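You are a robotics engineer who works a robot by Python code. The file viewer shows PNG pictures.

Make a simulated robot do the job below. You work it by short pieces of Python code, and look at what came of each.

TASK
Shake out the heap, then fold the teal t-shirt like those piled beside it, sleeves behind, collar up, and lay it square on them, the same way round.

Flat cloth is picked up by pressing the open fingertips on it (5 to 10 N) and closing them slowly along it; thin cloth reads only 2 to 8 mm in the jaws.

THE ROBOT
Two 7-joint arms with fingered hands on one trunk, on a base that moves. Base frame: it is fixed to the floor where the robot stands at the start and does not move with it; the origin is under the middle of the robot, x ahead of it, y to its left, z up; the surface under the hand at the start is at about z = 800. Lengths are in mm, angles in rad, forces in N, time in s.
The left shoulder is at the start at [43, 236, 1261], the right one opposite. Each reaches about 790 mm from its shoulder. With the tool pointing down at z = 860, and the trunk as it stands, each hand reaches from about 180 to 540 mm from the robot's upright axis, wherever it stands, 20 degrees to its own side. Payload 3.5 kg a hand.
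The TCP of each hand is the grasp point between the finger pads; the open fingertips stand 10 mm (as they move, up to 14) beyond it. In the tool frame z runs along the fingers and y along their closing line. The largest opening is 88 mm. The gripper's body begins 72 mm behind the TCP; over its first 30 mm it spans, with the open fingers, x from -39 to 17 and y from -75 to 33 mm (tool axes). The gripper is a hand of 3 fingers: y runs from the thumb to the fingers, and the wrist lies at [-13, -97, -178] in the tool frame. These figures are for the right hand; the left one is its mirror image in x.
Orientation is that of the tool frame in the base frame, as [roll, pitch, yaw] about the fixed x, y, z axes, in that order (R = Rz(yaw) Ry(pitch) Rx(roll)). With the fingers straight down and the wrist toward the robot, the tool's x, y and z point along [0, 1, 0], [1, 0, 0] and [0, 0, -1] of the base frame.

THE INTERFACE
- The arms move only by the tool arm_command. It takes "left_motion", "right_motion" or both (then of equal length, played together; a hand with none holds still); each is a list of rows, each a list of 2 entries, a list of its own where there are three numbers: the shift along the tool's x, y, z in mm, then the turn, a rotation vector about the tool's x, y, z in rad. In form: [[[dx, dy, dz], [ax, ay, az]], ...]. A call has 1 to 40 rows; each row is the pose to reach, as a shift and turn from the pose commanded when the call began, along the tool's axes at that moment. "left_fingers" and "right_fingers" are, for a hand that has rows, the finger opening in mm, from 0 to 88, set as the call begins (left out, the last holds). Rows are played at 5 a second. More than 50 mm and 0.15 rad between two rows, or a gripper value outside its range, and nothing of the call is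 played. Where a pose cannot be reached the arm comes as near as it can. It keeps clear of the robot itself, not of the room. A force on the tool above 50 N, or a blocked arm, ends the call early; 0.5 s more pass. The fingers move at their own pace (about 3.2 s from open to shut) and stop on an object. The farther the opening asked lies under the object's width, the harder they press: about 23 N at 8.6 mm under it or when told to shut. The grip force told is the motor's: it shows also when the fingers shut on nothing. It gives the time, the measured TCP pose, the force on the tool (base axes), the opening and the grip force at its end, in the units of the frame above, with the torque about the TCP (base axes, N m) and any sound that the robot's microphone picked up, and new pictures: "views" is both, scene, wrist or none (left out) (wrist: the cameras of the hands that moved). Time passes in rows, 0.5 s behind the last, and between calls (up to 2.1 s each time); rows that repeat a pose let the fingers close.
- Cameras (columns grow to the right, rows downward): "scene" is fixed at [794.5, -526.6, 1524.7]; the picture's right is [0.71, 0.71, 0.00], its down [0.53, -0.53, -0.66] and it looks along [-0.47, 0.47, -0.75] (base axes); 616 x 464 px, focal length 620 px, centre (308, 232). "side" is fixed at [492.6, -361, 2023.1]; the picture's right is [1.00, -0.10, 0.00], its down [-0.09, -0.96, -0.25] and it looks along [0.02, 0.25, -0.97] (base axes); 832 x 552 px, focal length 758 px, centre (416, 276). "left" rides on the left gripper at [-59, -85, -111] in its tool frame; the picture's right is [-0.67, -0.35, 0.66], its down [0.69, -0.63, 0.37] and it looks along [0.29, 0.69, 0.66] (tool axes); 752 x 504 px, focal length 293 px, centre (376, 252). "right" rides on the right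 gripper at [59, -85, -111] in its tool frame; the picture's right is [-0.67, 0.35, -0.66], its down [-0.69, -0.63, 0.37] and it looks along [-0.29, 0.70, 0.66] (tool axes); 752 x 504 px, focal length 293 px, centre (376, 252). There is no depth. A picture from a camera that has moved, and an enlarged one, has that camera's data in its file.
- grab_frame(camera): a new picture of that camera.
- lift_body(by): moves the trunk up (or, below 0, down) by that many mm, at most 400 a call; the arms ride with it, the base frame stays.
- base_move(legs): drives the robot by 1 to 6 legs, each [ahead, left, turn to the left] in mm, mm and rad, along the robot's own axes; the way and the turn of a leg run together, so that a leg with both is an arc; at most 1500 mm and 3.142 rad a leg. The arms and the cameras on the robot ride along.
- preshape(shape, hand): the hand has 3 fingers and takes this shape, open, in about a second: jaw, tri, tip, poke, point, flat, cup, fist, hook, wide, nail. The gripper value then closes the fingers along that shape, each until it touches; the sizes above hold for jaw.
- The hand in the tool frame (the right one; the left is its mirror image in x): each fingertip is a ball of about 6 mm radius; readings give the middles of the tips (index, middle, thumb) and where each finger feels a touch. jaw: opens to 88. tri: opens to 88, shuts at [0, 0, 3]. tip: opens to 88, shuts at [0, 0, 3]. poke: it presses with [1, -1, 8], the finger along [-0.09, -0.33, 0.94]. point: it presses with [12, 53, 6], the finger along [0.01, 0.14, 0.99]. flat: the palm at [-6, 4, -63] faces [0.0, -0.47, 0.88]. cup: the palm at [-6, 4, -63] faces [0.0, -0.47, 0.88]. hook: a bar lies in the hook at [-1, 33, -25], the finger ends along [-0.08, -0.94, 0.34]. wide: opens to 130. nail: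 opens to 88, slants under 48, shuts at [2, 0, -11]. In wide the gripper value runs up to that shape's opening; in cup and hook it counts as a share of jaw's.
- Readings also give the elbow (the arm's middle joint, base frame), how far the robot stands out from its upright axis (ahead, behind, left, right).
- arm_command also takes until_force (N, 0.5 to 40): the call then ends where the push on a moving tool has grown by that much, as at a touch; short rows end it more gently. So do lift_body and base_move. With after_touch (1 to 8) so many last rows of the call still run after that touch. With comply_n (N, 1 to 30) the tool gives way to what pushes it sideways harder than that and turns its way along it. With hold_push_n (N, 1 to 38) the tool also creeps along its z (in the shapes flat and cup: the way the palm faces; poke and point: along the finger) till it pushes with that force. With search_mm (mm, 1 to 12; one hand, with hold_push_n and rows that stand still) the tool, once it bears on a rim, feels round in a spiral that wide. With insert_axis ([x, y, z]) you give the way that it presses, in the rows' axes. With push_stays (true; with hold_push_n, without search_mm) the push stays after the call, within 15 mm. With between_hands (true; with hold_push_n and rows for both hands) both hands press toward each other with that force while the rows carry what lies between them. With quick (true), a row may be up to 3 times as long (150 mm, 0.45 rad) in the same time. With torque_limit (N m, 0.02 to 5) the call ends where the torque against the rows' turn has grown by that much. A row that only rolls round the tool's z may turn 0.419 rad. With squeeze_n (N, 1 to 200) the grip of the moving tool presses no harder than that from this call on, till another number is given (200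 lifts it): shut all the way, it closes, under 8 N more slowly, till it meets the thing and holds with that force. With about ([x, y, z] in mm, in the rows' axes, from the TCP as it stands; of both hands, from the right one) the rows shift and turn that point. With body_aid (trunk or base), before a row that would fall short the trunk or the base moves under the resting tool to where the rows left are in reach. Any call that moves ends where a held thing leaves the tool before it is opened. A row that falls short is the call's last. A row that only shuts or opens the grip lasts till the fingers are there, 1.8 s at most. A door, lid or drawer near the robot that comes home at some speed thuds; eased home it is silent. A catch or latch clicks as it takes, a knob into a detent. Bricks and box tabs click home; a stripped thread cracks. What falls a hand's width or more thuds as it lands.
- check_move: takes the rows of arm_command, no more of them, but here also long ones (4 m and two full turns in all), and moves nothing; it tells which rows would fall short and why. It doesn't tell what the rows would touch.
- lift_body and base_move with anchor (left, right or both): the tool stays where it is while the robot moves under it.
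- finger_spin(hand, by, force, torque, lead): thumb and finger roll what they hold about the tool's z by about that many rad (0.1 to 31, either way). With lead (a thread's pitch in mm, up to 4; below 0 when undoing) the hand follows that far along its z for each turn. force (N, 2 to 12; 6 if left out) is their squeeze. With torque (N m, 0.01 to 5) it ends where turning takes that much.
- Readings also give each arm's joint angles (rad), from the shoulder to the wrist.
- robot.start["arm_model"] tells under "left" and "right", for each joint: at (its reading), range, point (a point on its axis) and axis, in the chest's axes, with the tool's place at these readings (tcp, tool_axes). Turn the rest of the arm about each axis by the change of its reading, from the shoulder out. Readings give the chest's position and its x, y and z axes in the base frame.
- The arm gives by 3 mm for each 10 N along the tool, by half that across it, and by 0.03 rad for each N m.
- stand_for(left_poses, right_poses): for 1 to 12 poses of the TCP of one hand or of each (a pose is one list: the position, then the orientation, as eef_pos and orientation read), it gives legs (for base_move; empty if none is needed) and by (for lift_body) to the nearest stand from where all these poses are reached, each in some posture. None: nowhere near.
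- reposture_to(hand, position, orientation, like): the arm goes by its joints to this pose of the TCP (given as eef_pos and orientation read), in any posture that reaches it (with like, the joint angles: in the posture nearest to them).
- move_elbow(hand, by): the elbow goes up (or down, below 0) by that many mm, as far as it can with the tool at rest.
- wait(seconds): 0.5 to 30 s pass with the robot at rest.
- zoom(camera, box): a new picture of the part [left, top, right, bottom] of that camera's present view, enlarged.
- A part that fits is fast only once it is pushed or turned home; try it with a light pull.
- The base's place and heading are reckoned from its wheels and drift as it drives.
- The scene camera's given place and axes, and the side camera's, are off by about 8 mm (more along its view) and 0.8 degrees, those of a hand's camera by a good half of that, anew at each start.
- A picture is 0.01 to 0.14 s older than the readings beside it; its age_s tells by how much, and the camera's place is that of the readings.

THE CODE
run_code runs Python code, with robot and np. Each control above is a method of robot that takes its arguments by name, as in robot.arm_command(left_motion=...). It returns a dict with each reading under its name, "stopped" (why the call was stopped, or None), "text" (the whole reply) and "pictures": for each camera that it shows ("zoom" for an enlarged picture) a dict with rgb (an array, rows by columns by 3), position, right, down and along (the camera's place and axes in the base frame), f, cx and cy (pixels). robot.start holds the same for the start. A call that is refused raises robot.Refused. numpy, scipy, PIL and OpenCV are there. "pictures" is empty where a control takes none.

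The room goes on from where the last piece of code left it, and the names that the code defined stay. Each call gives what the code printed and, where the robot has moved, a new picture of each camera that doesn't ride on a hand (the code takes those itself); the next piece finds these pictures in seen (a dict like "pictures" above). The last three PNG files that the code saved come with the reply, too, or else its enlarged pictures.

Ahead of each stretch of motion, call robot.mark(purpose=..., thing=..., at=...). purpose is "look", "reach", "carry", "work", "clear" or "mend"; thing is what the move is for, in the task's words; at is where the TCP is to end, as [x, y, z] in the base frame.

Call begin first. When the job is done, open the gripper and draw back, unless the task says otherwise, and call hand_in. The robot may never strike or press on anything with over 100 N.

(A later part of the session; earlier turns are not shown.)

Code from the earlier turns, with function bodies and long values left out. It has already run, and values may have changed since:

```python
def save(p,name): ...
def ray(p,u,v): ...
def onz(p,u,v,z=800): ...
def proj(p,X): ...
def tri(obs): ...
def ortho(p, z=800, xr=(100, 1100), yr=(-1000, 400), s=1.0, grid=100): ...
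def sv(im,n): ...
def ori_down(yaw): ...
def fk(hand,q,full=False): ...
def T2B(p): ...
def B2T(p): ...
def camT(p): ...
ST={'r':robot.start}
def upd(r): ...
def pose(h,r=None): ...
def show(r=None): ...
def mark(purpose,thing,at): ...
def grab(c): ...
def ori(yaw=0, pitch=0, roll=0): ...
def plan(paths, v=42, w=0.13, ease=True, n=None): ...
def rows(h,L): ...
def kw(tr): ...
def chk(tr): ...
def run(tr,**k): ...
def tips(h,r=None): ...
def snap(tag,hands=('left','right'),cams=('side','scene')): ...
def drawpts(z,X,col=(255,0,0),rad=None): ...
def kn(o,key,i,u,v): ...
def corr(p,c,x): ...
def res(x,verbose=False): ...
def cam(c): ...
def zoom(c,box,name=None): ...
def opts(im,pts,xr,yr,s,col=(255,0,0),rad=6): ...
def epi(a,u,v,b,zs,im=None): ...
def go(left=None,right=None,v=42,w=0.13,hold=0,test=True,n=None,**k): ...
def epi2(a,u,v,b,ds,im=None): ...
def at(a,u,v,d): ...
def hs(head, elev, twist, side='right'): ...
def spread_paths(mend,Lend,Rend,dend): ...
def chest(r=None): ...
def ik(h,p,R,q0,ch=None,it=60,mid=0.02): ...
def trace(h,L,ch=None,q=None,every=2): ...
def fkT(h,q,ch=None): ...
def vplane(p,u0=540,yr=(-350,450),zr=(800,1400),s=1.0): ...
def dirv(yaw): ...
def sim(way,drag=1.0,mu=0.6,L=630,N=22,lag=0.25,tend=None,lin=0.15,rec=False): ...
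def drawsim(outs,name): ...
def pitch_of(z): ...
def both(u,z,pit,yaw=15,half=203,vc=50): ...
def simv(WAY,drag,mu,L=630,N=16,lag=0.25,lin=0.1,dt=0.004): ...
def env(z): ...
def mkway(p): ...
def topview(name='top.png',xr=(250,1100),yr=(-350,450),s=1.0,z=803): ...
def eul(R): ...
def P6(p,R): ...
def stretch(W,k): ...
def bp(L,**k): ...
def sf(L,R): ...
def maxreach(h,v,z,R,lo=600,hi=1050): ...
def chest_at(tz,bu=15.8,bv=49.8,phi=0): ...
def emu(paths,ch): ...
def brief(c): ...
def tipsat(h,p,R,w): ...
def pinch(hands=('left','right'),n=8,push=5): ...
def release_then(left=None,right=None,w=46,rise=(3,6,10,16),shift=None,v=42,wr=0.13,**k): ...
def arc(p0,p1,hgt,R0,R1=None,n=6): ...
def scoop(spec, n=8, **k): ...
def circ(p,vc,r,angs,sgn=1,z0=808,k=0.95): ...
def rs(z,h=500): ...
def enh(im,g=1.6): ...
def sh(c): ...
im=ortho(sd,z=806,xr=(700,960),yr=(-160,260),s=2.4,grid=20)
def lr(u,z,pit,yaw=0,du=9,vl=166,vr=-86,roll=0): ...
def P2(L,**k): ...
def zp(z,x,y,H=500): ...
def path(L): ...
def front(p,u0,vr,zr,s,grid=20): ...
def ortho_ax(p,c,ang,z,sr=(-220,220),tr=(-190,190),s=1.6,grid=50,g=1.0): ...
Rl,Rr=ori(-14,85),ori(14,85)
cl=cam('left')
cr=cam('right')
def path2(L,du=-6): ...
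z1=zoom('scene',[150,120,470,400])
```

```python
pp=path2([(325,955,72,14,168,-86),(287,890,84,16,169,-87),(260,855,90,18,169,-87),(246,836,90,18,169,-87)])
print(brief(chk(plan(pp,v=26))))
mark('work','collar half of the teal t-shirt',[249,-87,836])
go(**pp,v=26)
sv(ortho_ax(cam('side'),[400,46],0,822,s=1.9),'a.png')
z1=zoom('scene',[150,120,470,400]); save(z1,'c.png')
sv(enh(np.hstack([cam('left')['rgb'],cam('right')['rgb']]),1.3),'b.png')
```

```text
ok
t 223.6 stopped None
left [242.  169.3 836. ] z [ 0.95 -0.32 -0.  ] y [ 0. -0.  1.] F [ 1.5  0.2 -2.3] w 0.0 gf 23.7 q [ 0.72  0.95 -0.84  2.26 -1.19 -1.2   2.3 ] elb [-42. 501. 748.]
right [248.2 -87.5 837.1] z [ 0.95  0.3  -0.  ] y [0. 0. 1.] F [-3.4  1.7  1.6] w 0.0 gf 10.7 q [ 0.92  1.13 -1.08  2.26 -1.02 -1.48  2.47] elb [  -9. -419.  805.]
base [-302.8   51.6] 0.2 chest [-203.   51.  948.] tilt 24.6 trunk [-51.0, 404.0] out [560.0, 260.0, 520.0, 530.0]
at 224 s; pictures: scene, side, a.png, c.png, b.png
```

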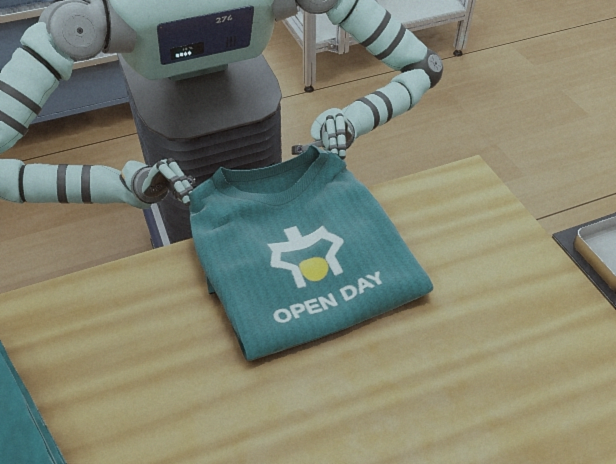

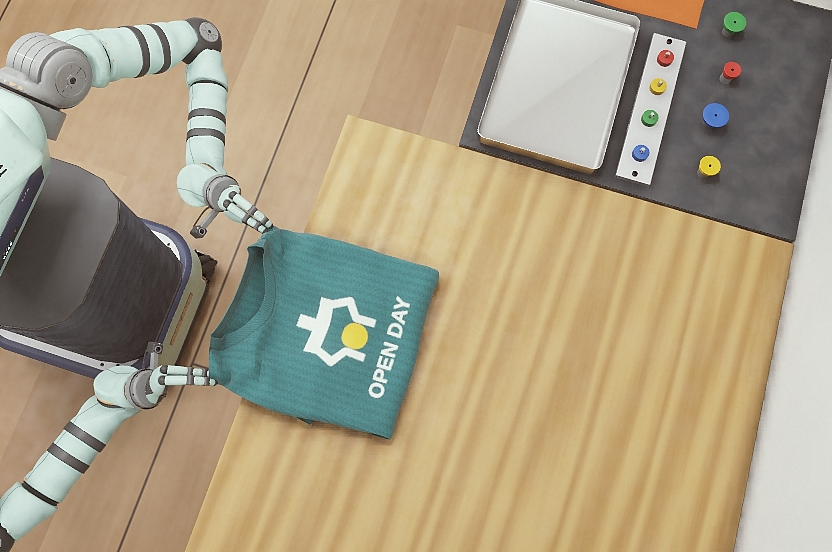

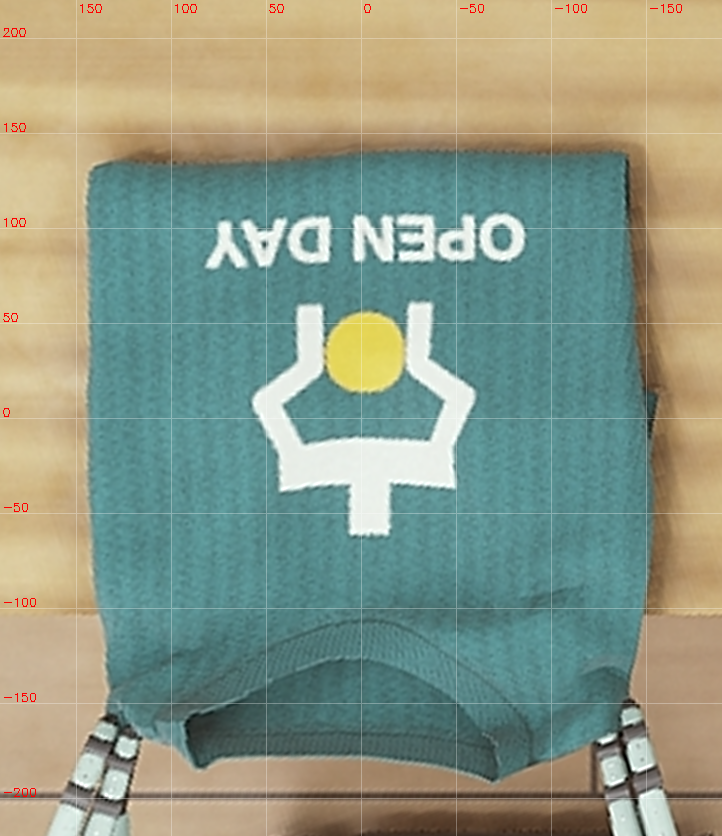

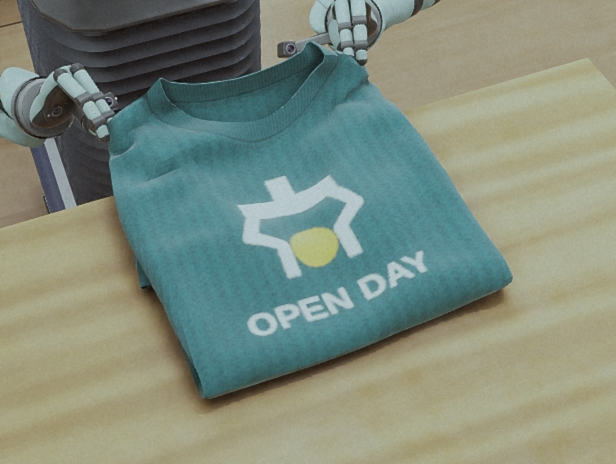

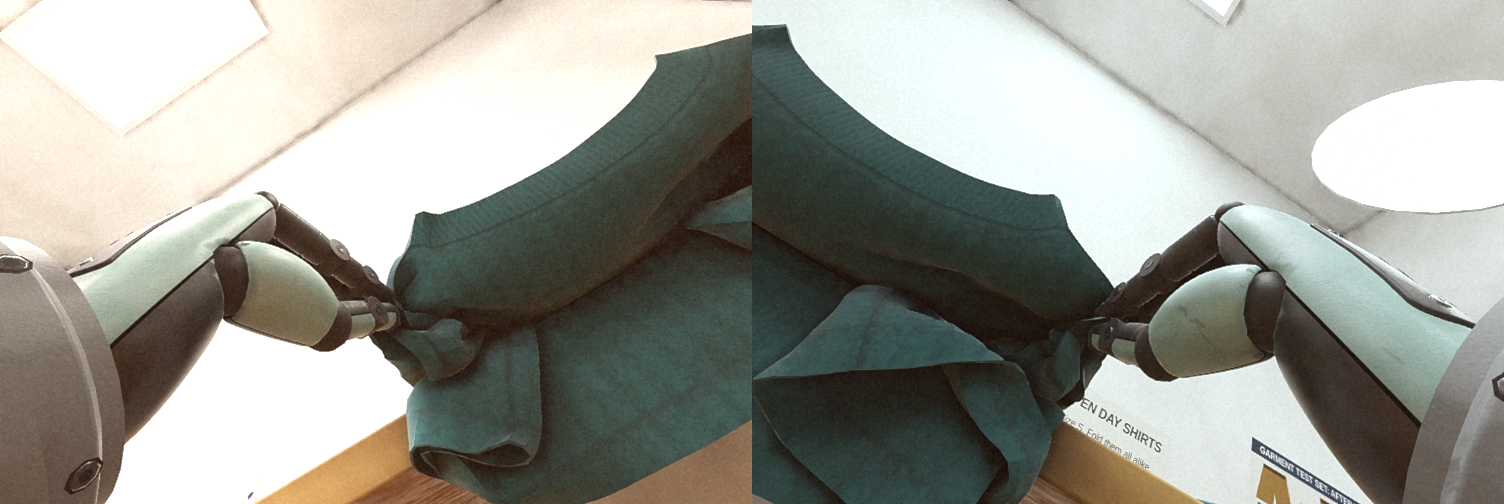

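```python
pl,Rl=pose('left'); pr,Rr=pose('right')
mark('clear','shoulder corners of the teal t-shirt',[195,-100,828])
tr={'left':[(pl+[-d,d*0.25,-z],Rl) for d,z in [(1,1),(3,3),(6,5),(12,7),(22,8),(36,8),(48,8),(54,8)]],
    'right':[(pr+[-d,-d*0.25,-z],Rr) for d,z in [(1,1),(3,3),(6,5),(12,7),(22,8),(36,8),(48,8),(54,8)]]}
c=chk(tr); print(brief(c))
if 'short' not in c:
    run(tr,left_fingers=56,right_fingers=56); show()
    sv(ortho_ax(cam('side'),[400,46],0,815,s=1.9),'a.png')
    z1=zoom('scene',[150,120,470,400]); save(z1,'c.png')
    sv(enh(np.hstack([cam('left')['rgb'],cam('right')['rgb']]),1.3),'b.png')
```

```text
ok
t 226.0 stopped None
left [188.8 183.2 827.9] z [ 0.95 -0.32 -0.  ] y [ 0. -0.  1.] F [-0.6  0.9 -1. ] w 56.2 gf 0.1 q [ 0.58  1.02 -0.88  2.38 -1.27 -1.28  2.32] elb [-79. 521. 754.]
right [ 194.3 -101.3  828.7] z [ 0.95  0.3  -0.  ] y [0. 0. 1.] F [-2.3  1.9  1.1] w 58.4 gf 0.0 q [ 0.79  1.2  -1.13  2.39 -1.1  -1.57  2.48] elb [ -40. -438.  808.]
base [-302.8   51.6] 0.2 chest [-204.   51.  949.] tilt 24.6 trunk [-51.0, 404.0] out [510.0, 260.0, 540.0, 550.0]
at 227 s; pictures: scene, side, a.png, c.png, b.png
```

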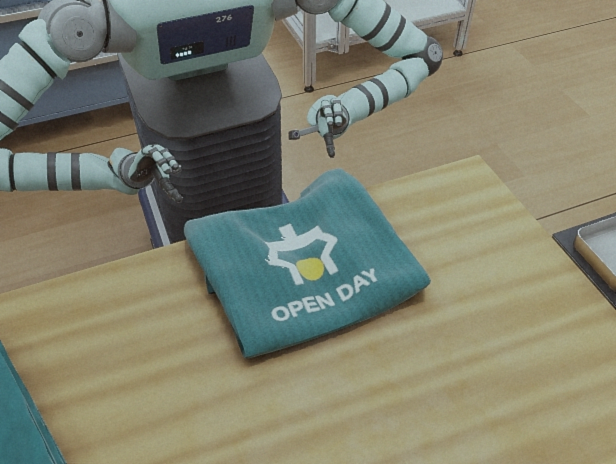

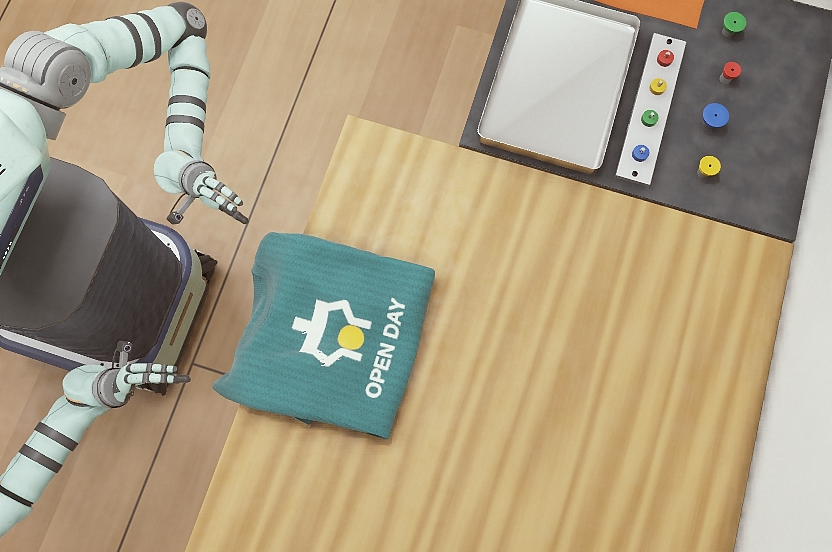

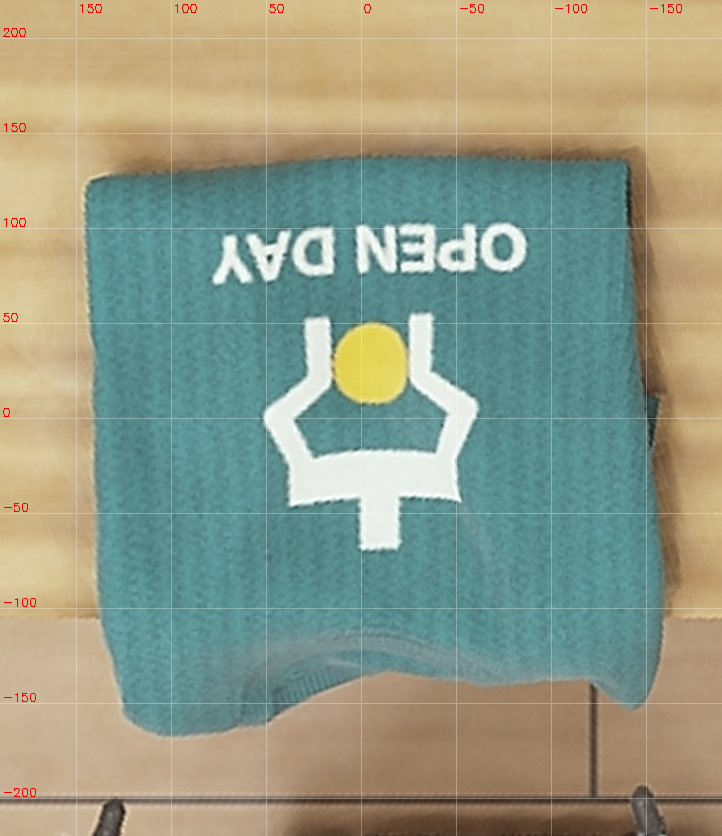

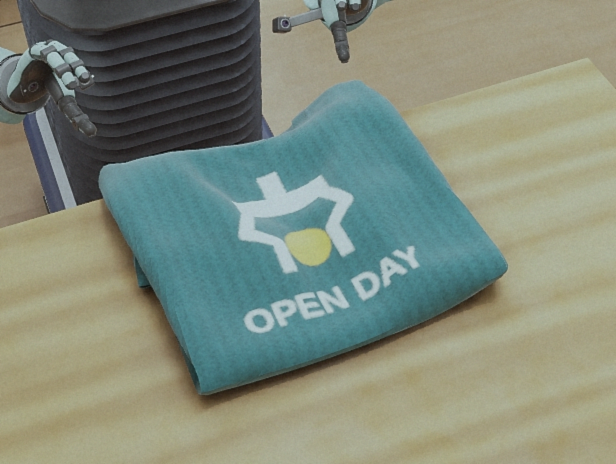

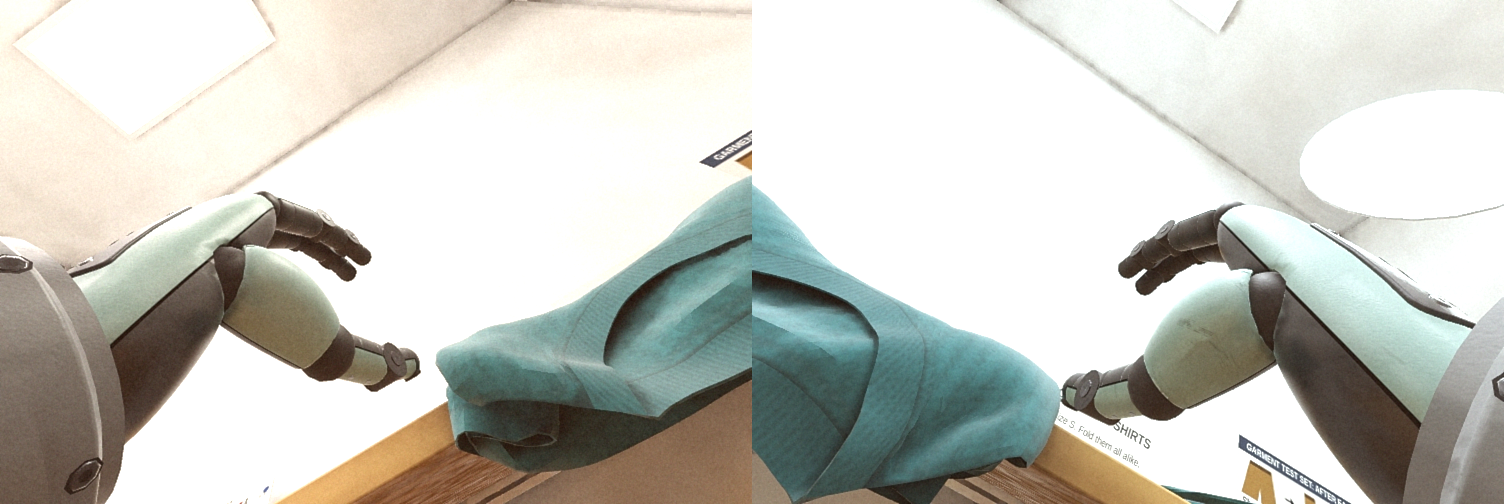

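```python
cl=cam('left'); cr=cam('right')
sv(np.vstack([front(cl,278,(-160,240),(690,880),2.4),front(cr,278,(-160,240),(690,880),2.4)]),'a.png')
RgL,RgR=ori(-12,20),ori(12,20)
GL=np.array([510,163,838.]); GR=np.array([518,-70,838.])
pp={'left':[([225,190,895],ori(-16,72)),([340,185,925],ori(-14,45)),([470,168,895],ori(-12,24)),(GL+[-4,0,14],RgL)],
    'right':[([230,-104,895],ori(16,72)),([345,-95,925],ori(14,45)),([478,-76,895],ori(12,24)),(GR+[-4,0,14],RgR)]}
print(brief(chk({'left':pp['left']+[(GL+[62,0,-18],RgL)],'right':pp['right']+[(GR+[56,0,-18],RgR)]})))
mark('reach','fold end of the teal t-shirt',GR)
go(**pp,left_fingers=14,right_fingers=14)
im=ortho(cam('side'),z=815,xr=(200,640),yr=(-160,260),s=1.9,grid=50)
for h,P,R in(('left',GL,RgL),('right',GR,RgR)): opts(im,tipsat(h,P,R,14),(200,640),(-160,260),1.9)
sv(im,'c.png')
sv(enh(np.hstack([cam('left')['rgb'],cam('right')['rgb']]),1.1),'b.png')
```

```text
left hand would fall short: row 1, 2 (row 1: joint 4 at its end (1 is at the shoulder); short by 40.0 mm and 0.175 rad / right hand would fall short: row 1, 2 (row 1: joint 4 at its end (1 is at the shoulder); short by 39.0 mm and 0.157 rad
Traceback (most recent call last):
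  File "code133", line 9, in <module>
    go(**pp,left_fingers=14,right_fingers=14)
    ~~^^^^^^^^^^^^^^^^^^^^^^^^^^^^^^^^^^^^^^^
  File "code27", line 7, in go
    if 'fall short' in c: raise RuntimeError('NOT MOVED: '+c)
                          ^^^^^^^^^^^^^^^^^^^^^^^^^^^^^^^^^^^
RuntimeError: NOT MOVED: left hand would fall short: row 2, 3, 4, 5, 6, 7 (row 2: joint 4 at its end (1 is at the shoulder); short by 18.0 mm and 0.07 rad; another posture of the arm reaches the last pose; with body_aid the robot looks for a place from which the rows are in reach) | right hand would fall short: row 2, 3, 4, 5, 6, 7 (row 2: joint 4 at its end (1 is at the shoulder); short by 18.0 mm and 0.07 rad; another posture of the arm reaches the last pose; with body_aid the robot looks for a place from which the rows are in reach)
at 228 s; pictures: scene, side, a.png
```

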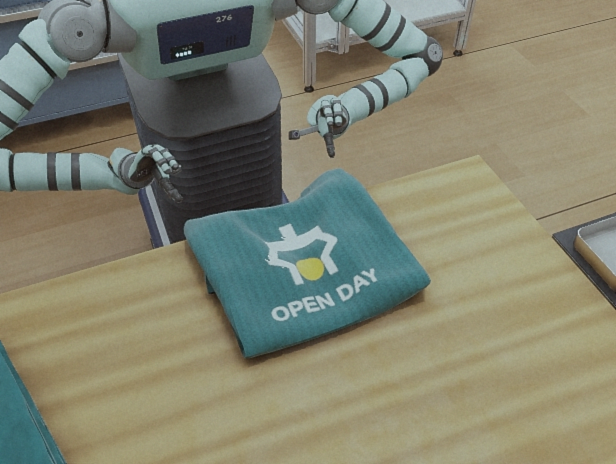

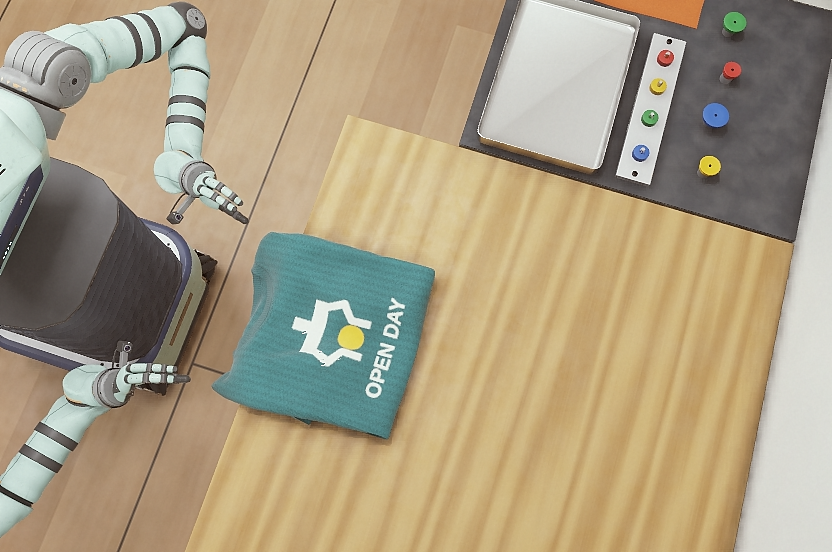

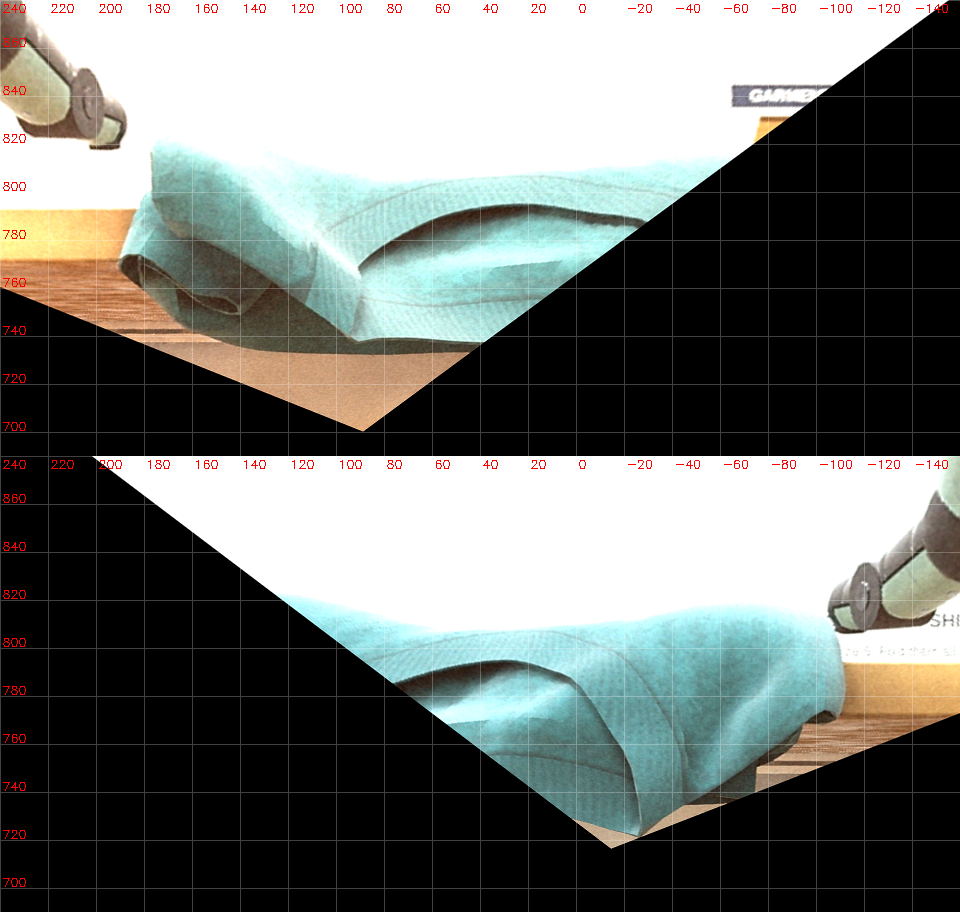

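```python
pp={'left':[([235,192,885],ori(-18,89)),([335,188,925],ori(-16,70)),([440,175,910],ori(-14,42)),(GL+[-4,0,14],RgL)],
    'right':[([240,-106,885],ori(18,89)),([340,-100,925],ori(16,70)),([447,-84,910],ori(14,42)),(GR+[-4,0,14],RgR)]}
print(brief(chk({'left':pp['left']+[(GL+[62,0,-18],RgL)],'right':pp['right']+[(GR+[56,0,-18],RgR)]})))
go(**pp,left_fingers=14,right_fingers=14)
im=ortho(cam('side'),z=815,xr=(200,640),yr=(-160,260),s=1.9,grid=50)
for h,P,R in(('left',GL,RgL),('right',GR,RgR)): opts(im,tipsat(h,P,R,14),(200,640),(-160,260),1.9)
sv(im,'c.png')
sv(enh(np.hstack([cam('left')['rgb'],cam('right')['rgb']]),1.1),'b.png')
```

```text
ok
t 231.1 stopped None
left [506.  163.9 852.8] z [ 0.34 -0.07 -0.94] y [ 0.92 -0.19  0.35] F [ 0.8  0.4 -0.7] w 15.5 gf 0.1 q [ 1.8   0.85 -1.03  1.29  1.14 -1.11  1.07] elb [139. 392. 943.]
right [514.9 -68.2 851.9] z [ 0.33  0.07 -0.94] y [0.92 0.2  0.34] F [-1.1  1.1 -0.7] w 15.2 gf 0.1 q [ 1.98  0.91 -1.36  1.23  1.25 -0.9   1.08] elb [ 136. -290.  987.]
base [-302.9   51.5] 0.2 chest [-201.   51.  948.] tilt 24.7 trunk [-51.0, 404.0] out [860.0, 260.0, 410.0, 410.0]
at 231 s; pictures: scene, side, c.png, b.png
```

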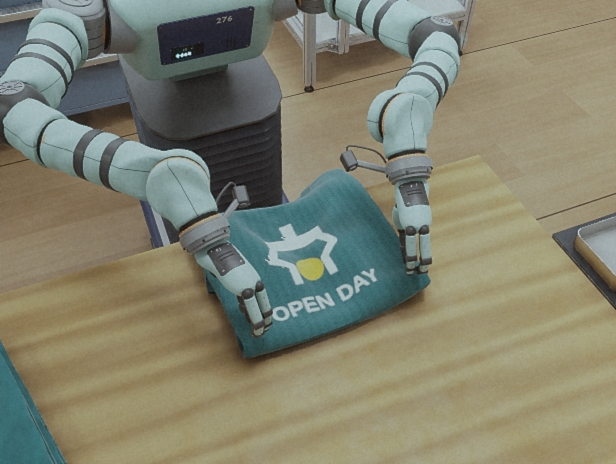

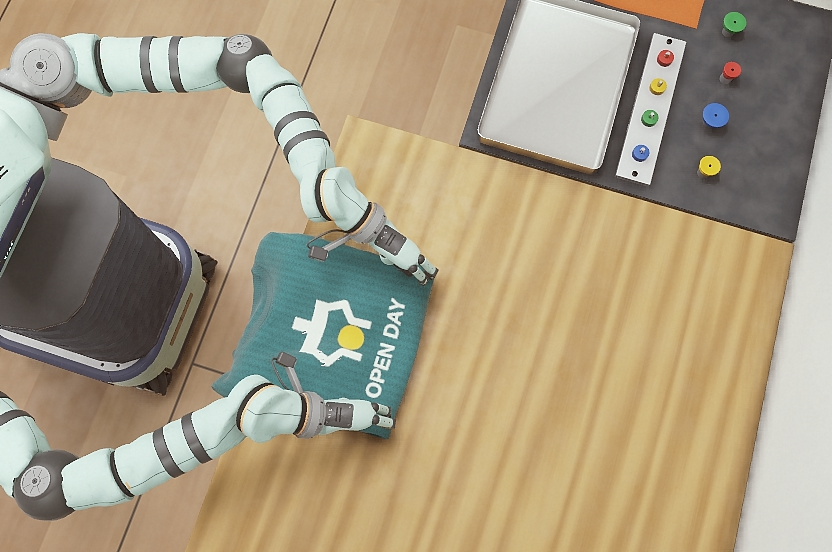

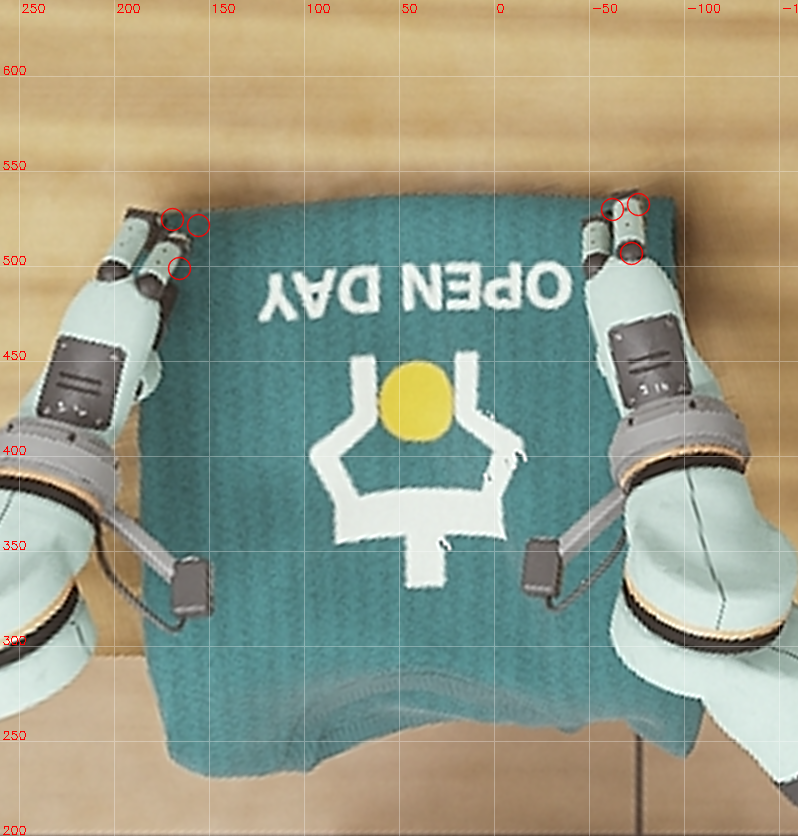

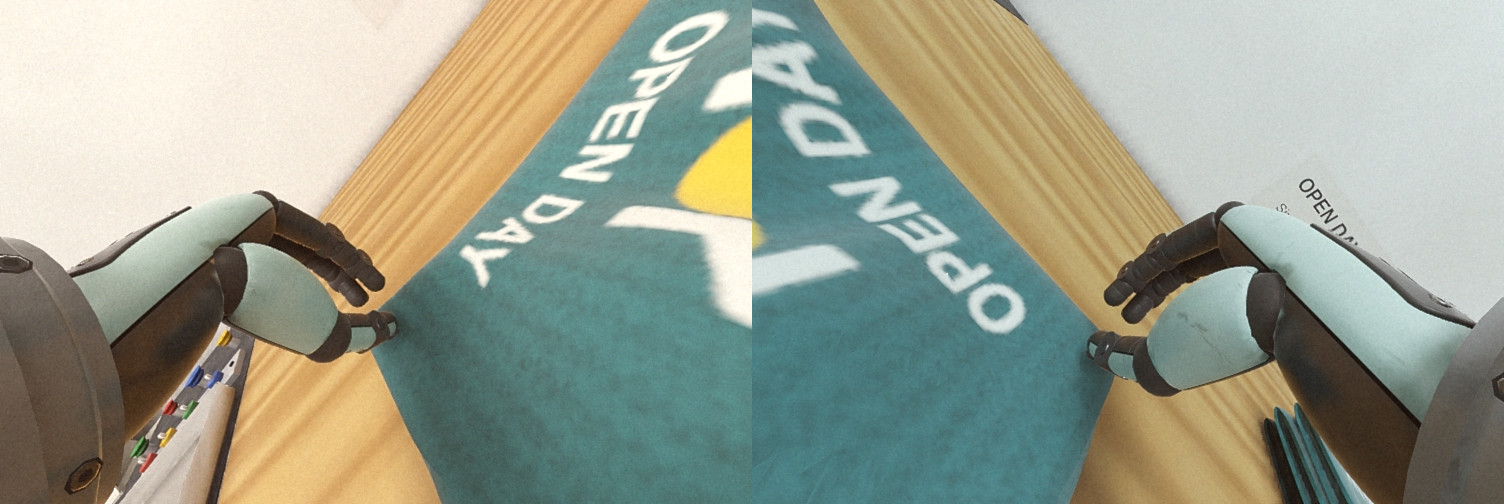

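```python
go(left=[([506,164,821.5],RgL)],right=[([514,-71,821.5],RgR)],v=10,hold=1)
print([l for l in ST['r']['text'].split('\n') if 'touch' in l])
zl=zoom('left',[270,200,560,440]); zr=zoom('right',[192,200,482,440])
sv(np.hstack([zl['rgb'],zr['rgb']]).astype(np.uint8),'b.png')
```

```text
t 232.8 stopped None
left [505.5 165.3 822.1] z [ 0.33 -0.07 -0.94] y [ 0.92 -0.2   0.34] F [0.5 0.7 1.8] w 14.4 gf 0.1 q [ 1.75  0.84 -1.04  1.28  1.09 -1.06  1.07] elb [137. 394. 927.]
right [513.2 -71.  822.6] z [ 0.34  0.07 -0.94] y [0.92 0.19 0.34] F [-0.1  1.5  2.3] w 14.1 gf 0.0 q [ 1.92  0.9  -1.37  1.25  1.17 -0.87  1.13] elb [ 137. -293.  971.]
base [-302.8   51.6] 0.2 chest [-202.   51.  949.] tilt 24.7 trunk [-51.0, 404.0] out [850.0, 260.0, 420.0, 410.0]
[]
at 233 s; pictures: scene, side, b.png
```

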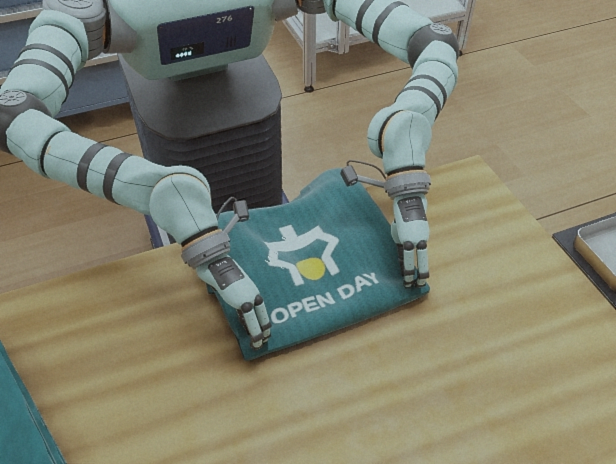

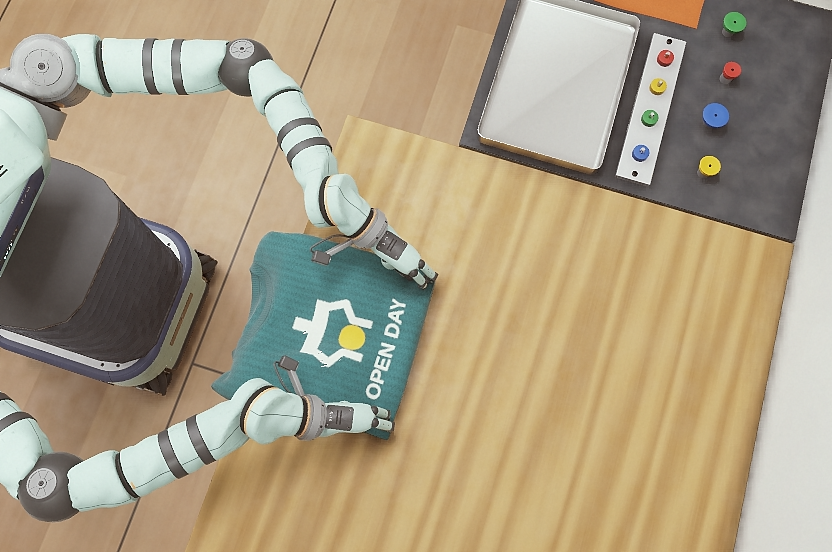

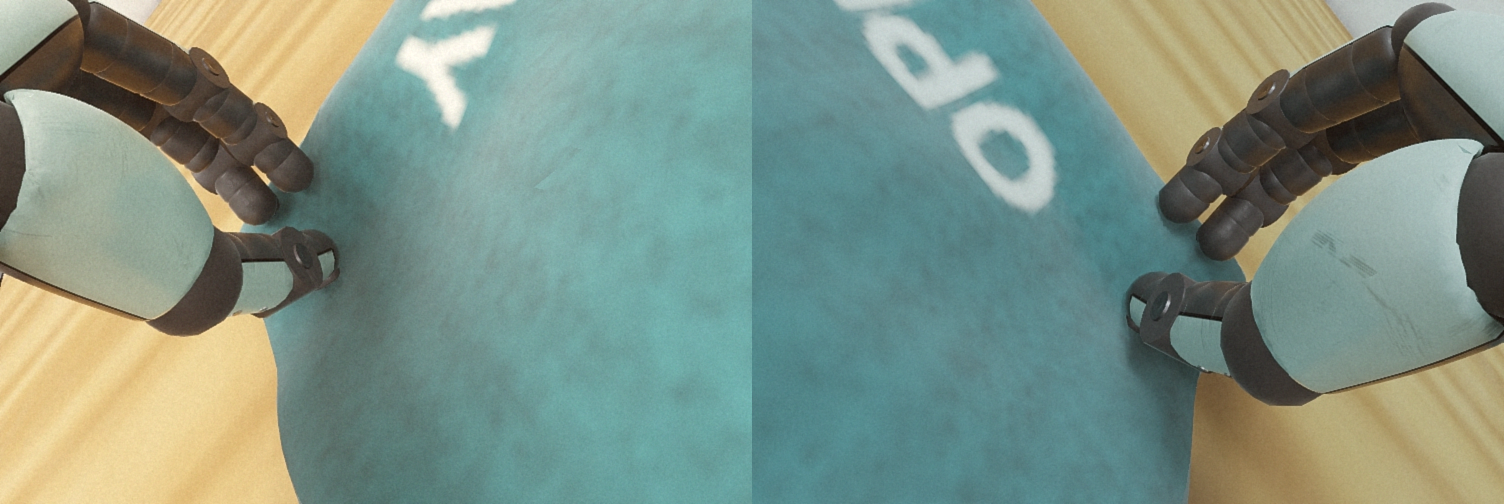

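```python
mark('work','folded teal t-shirt',[570,-71,820])
tr={'left':[(np.array([506+d,165,820.0]),RgL) for d in (0,3,9,16,23,28)],'right':[(np.array([514+d,-71,820.3]),RgR) for d in (0,3,9,16,23,28)]}
run(tr); show()
im=ortho(cam('side'),z=815,xr=(200,640),yr=(-160,260),s=1.9,grid=50); sv(im,'c.png')
z1=zoom('scene',[150,120,470,400]); save(z1,'a.png')
sv(enh(np.hstack([cam('left')['rgb'],cam('right')['rgb']]),1.1),'b.png')
```

```text
t 234.6 stopped None
left [533.3 163.8 822.3] z [ 0.33 -0.07 -0.94] y [ 0.92 -0.2   0.34] F [-0.5  1.   4.7] w 15.8 gf 0.0 q [ 1.78  0.75 -1.04  1.08  1.13 -0.98  0.92] elb [146. 367. 929.]
right [541.9 -71.2 820.5] z [ 0.33  0.07 -0.94] y [0.92 0.19 0.34] F [-1.9  1.8  0.8] w 11.0 gf 1.0 q [ 1.93  0.8  -1.35  1.03  1.25 -0.8   0.96] elb [ 147. -266.  964.]
base [-302.8   51.6] 0.2 chest [-203.   51.  949.] tilt 24.6 trunk [-51.0, 404.0] out [880.0, 260.0, 390.0, 380.0]
at 236 s; pictures: scene, side, c.png, a.png, b.png
```

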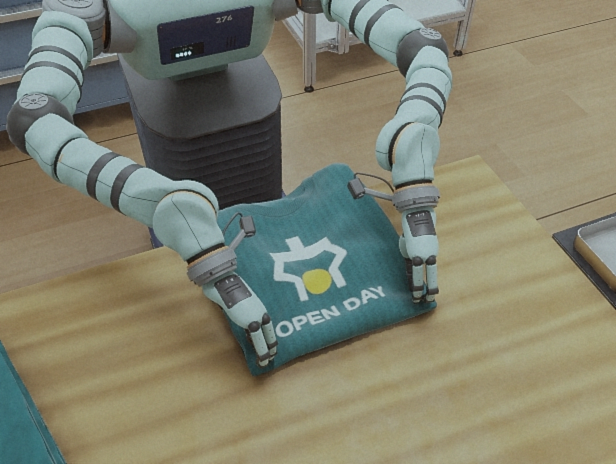

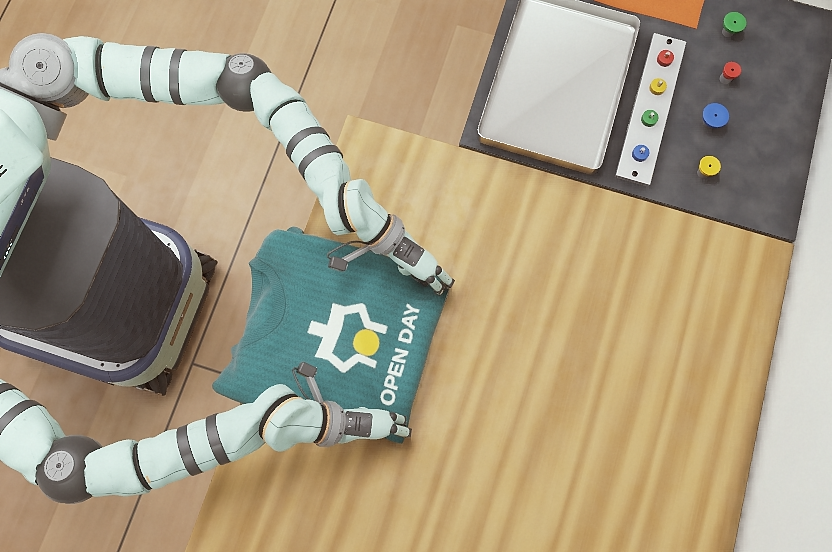

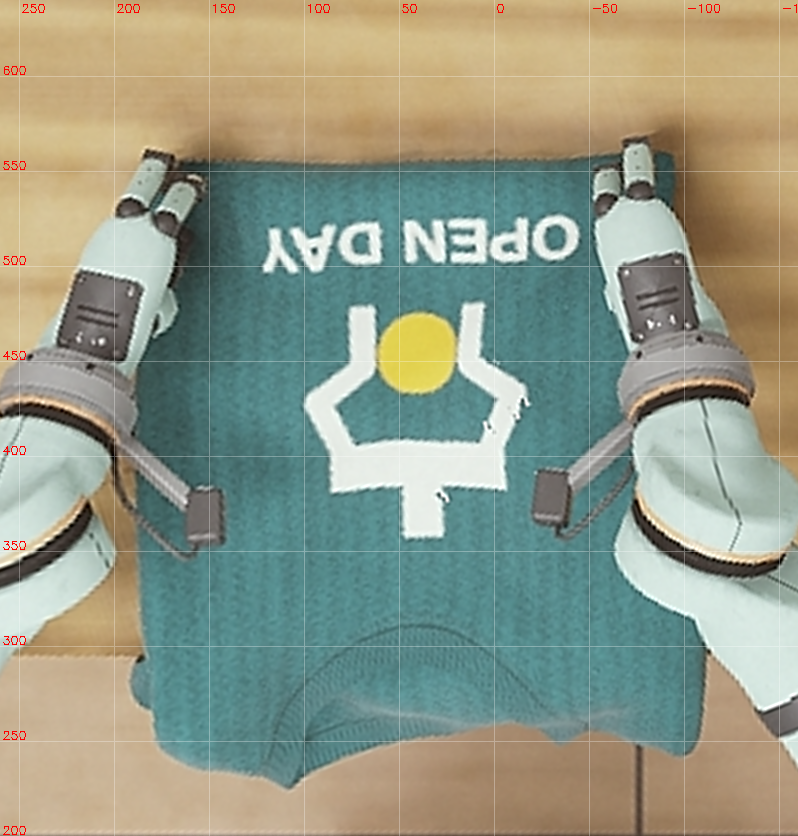

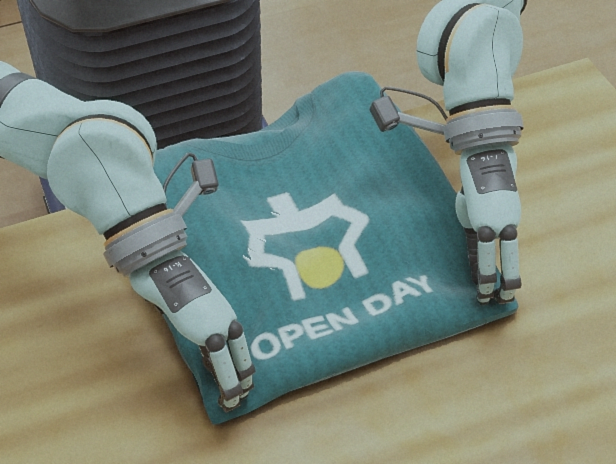

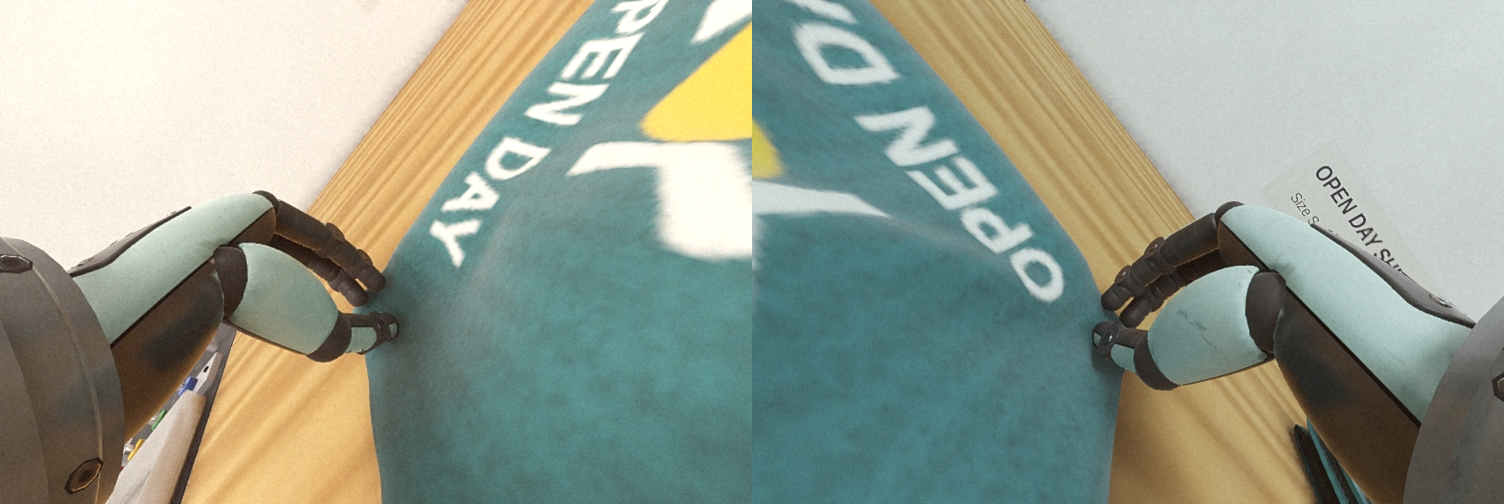

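```python
tr={'left':[(np.array([534+d,165,821.5]),RgL) for d in (2,8,15,22,27,29)],'right':[(np.array([542+d,-71,819.3]),RgR) for d in (2,8,15,22,26,27)]}
print(brief(chk(tr)))
run(tr); show()
im=ortho(cam('side'),z=815,xr=(200,640),yr=(-160,260),s=1.9,grid=50); sv(im,'c.png')
z1=zoom('scene',[150,120,470,400]); save(z1,'a.png')
```

```text
ok
t 237.5 stopped None
left [563.1 165.3 821.9] z [ 0.34 -0.07 -0.94] y [ 0.92 -0.2   0.34] F [-1.4  2.9  5.3] w 15.8 gf 0.0 q [ 1.83  0.64 -1.03  0.82  1.18 -0.88  0.73] elb [154. 332. 933.]
right [569.5 -70.7 820.2] z [ 0.33  0.07 -0.94] y [0.92 0.2  0.34] F [-3.8  0.1  3.8] w 10.7 gf 0.2 q [ 1.93  0.67 -1.31  0.75  1.39 -0.74  0.69] elb [ 155. -228.  957.]
base [-302.8   51.6] 0.2 chest [-203.   51.  949.] tilt 24.6 trunk [-51.0, 404.0] out [910.0, 260.0, 350.0, 340.0]
at 238 s; pictures: scene, side, c.png, a.png
```

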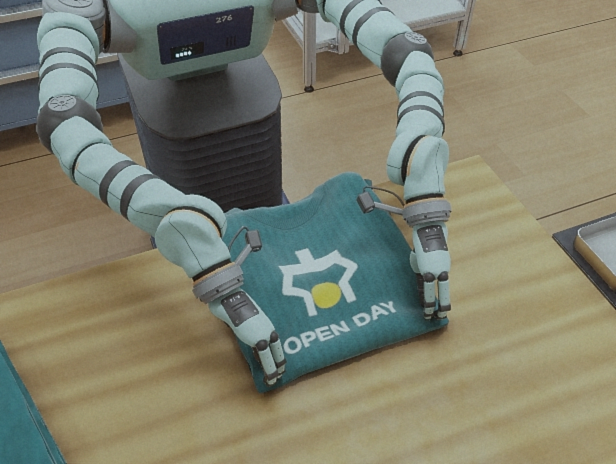

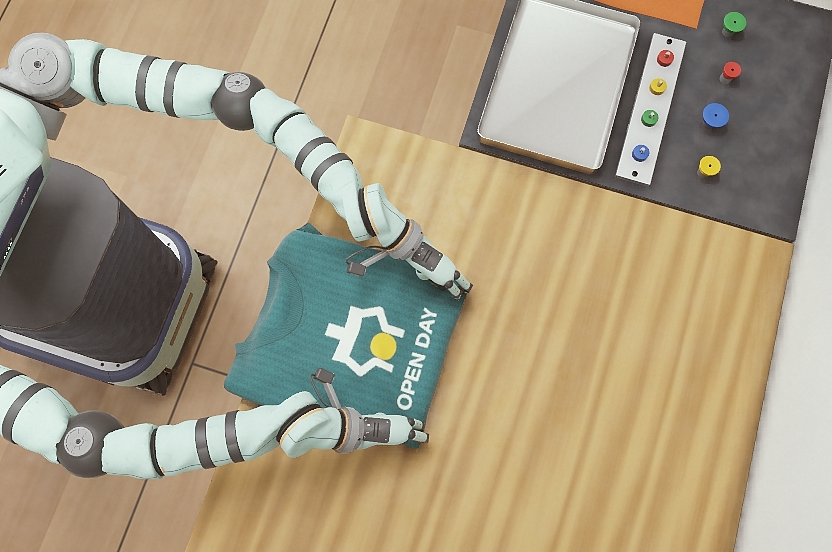

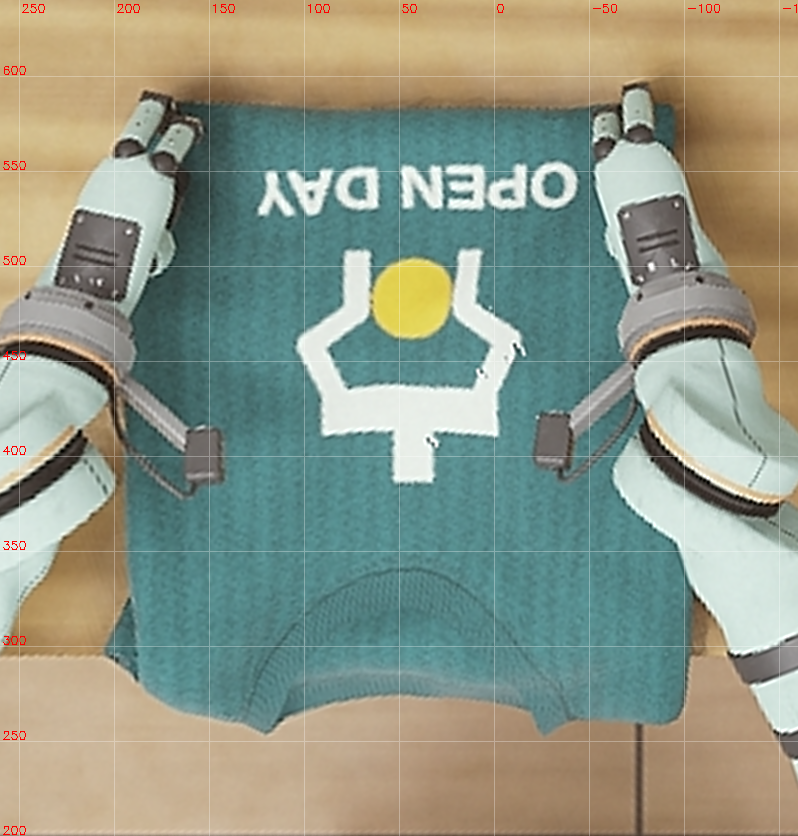

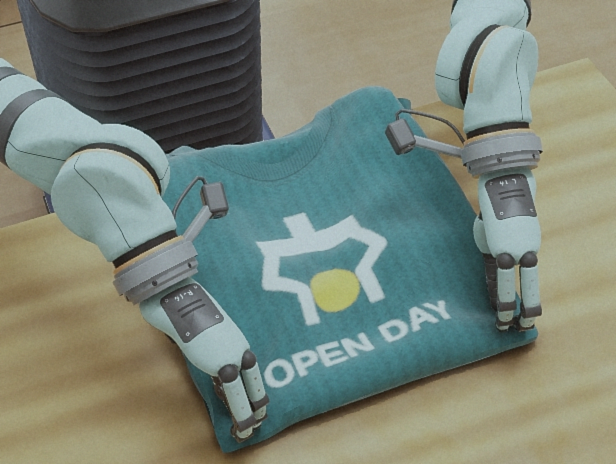

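```python
mark('reach','collar-end corners of the folded t-shirt',[215,-90,815])
pp={'left':[([560,166,850],ori(-12,22)),([460,176,912],ori(-14,42)),([340,186,925],ori(-16,70)),([238,190,885],ori(-18,89)),([212,188,822],ori(-18,88))],
    'right':[([567,-71,850],ori(12,22)),([465,-84,912],ori(14,42)),([343,-96,925],ori(16,70)),([240,-102,885],ori(18,89)),([208,-100,822],ori(18,88))]}
go(**pp,left_fingers=70,right_fingers=70)
cl=cam('left'); cr=cam('right')
sv(np.vstack([front(cl,278,(-160,240),(730,880),2.8),front(cr,278,(-160,240),(730,880),2.8)]),'a.png')
im=ortho(cam('side'),z=815,xr=(200,640),yr=(-160,260),s=1.9,grid=50); sv(im,'c.png')
z3=zoom('left',[380,280,680,500]); z4=zoom('right',[72,280,372,500])
sv(enh(np.hstack([rs(z3,600),rs(z4,600)]),1.6),'b.png')
```

```text
t 241.2 stopped None
left [212.5 187.5 817.4] z [ 0.95 -0.31 -0.03] y [ 0.03 -0.01  1.  ] F [-0.4  1.7 -0.4] w 69.6 gf 0.0 q [ 0.58  0.99 -0.82  2.32 -1.26 -1.21  2.33] elb [-77. 516. 748.]
right [208.3 -98.9 818.7] z [ 0.95  0.3  -0.03] y [0.03 0.01 1.  ] F [-2.9  2.2  0.4] w 70.1 gf 0.0 q [ 0.83  1.18 -1.14  2.35 -1.07 -1.56  2.49] elb [ -33. -433.  806.]
base [-302.9   51.5] 0.2 chest [-203.   51.  948.] tilt 24.6 trunk [-51.0, 404.0] out [530.0, 260.0, 540.0, 550.0]
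at 241 s; pictures: scene, side, a.png, c.png, b.png
```

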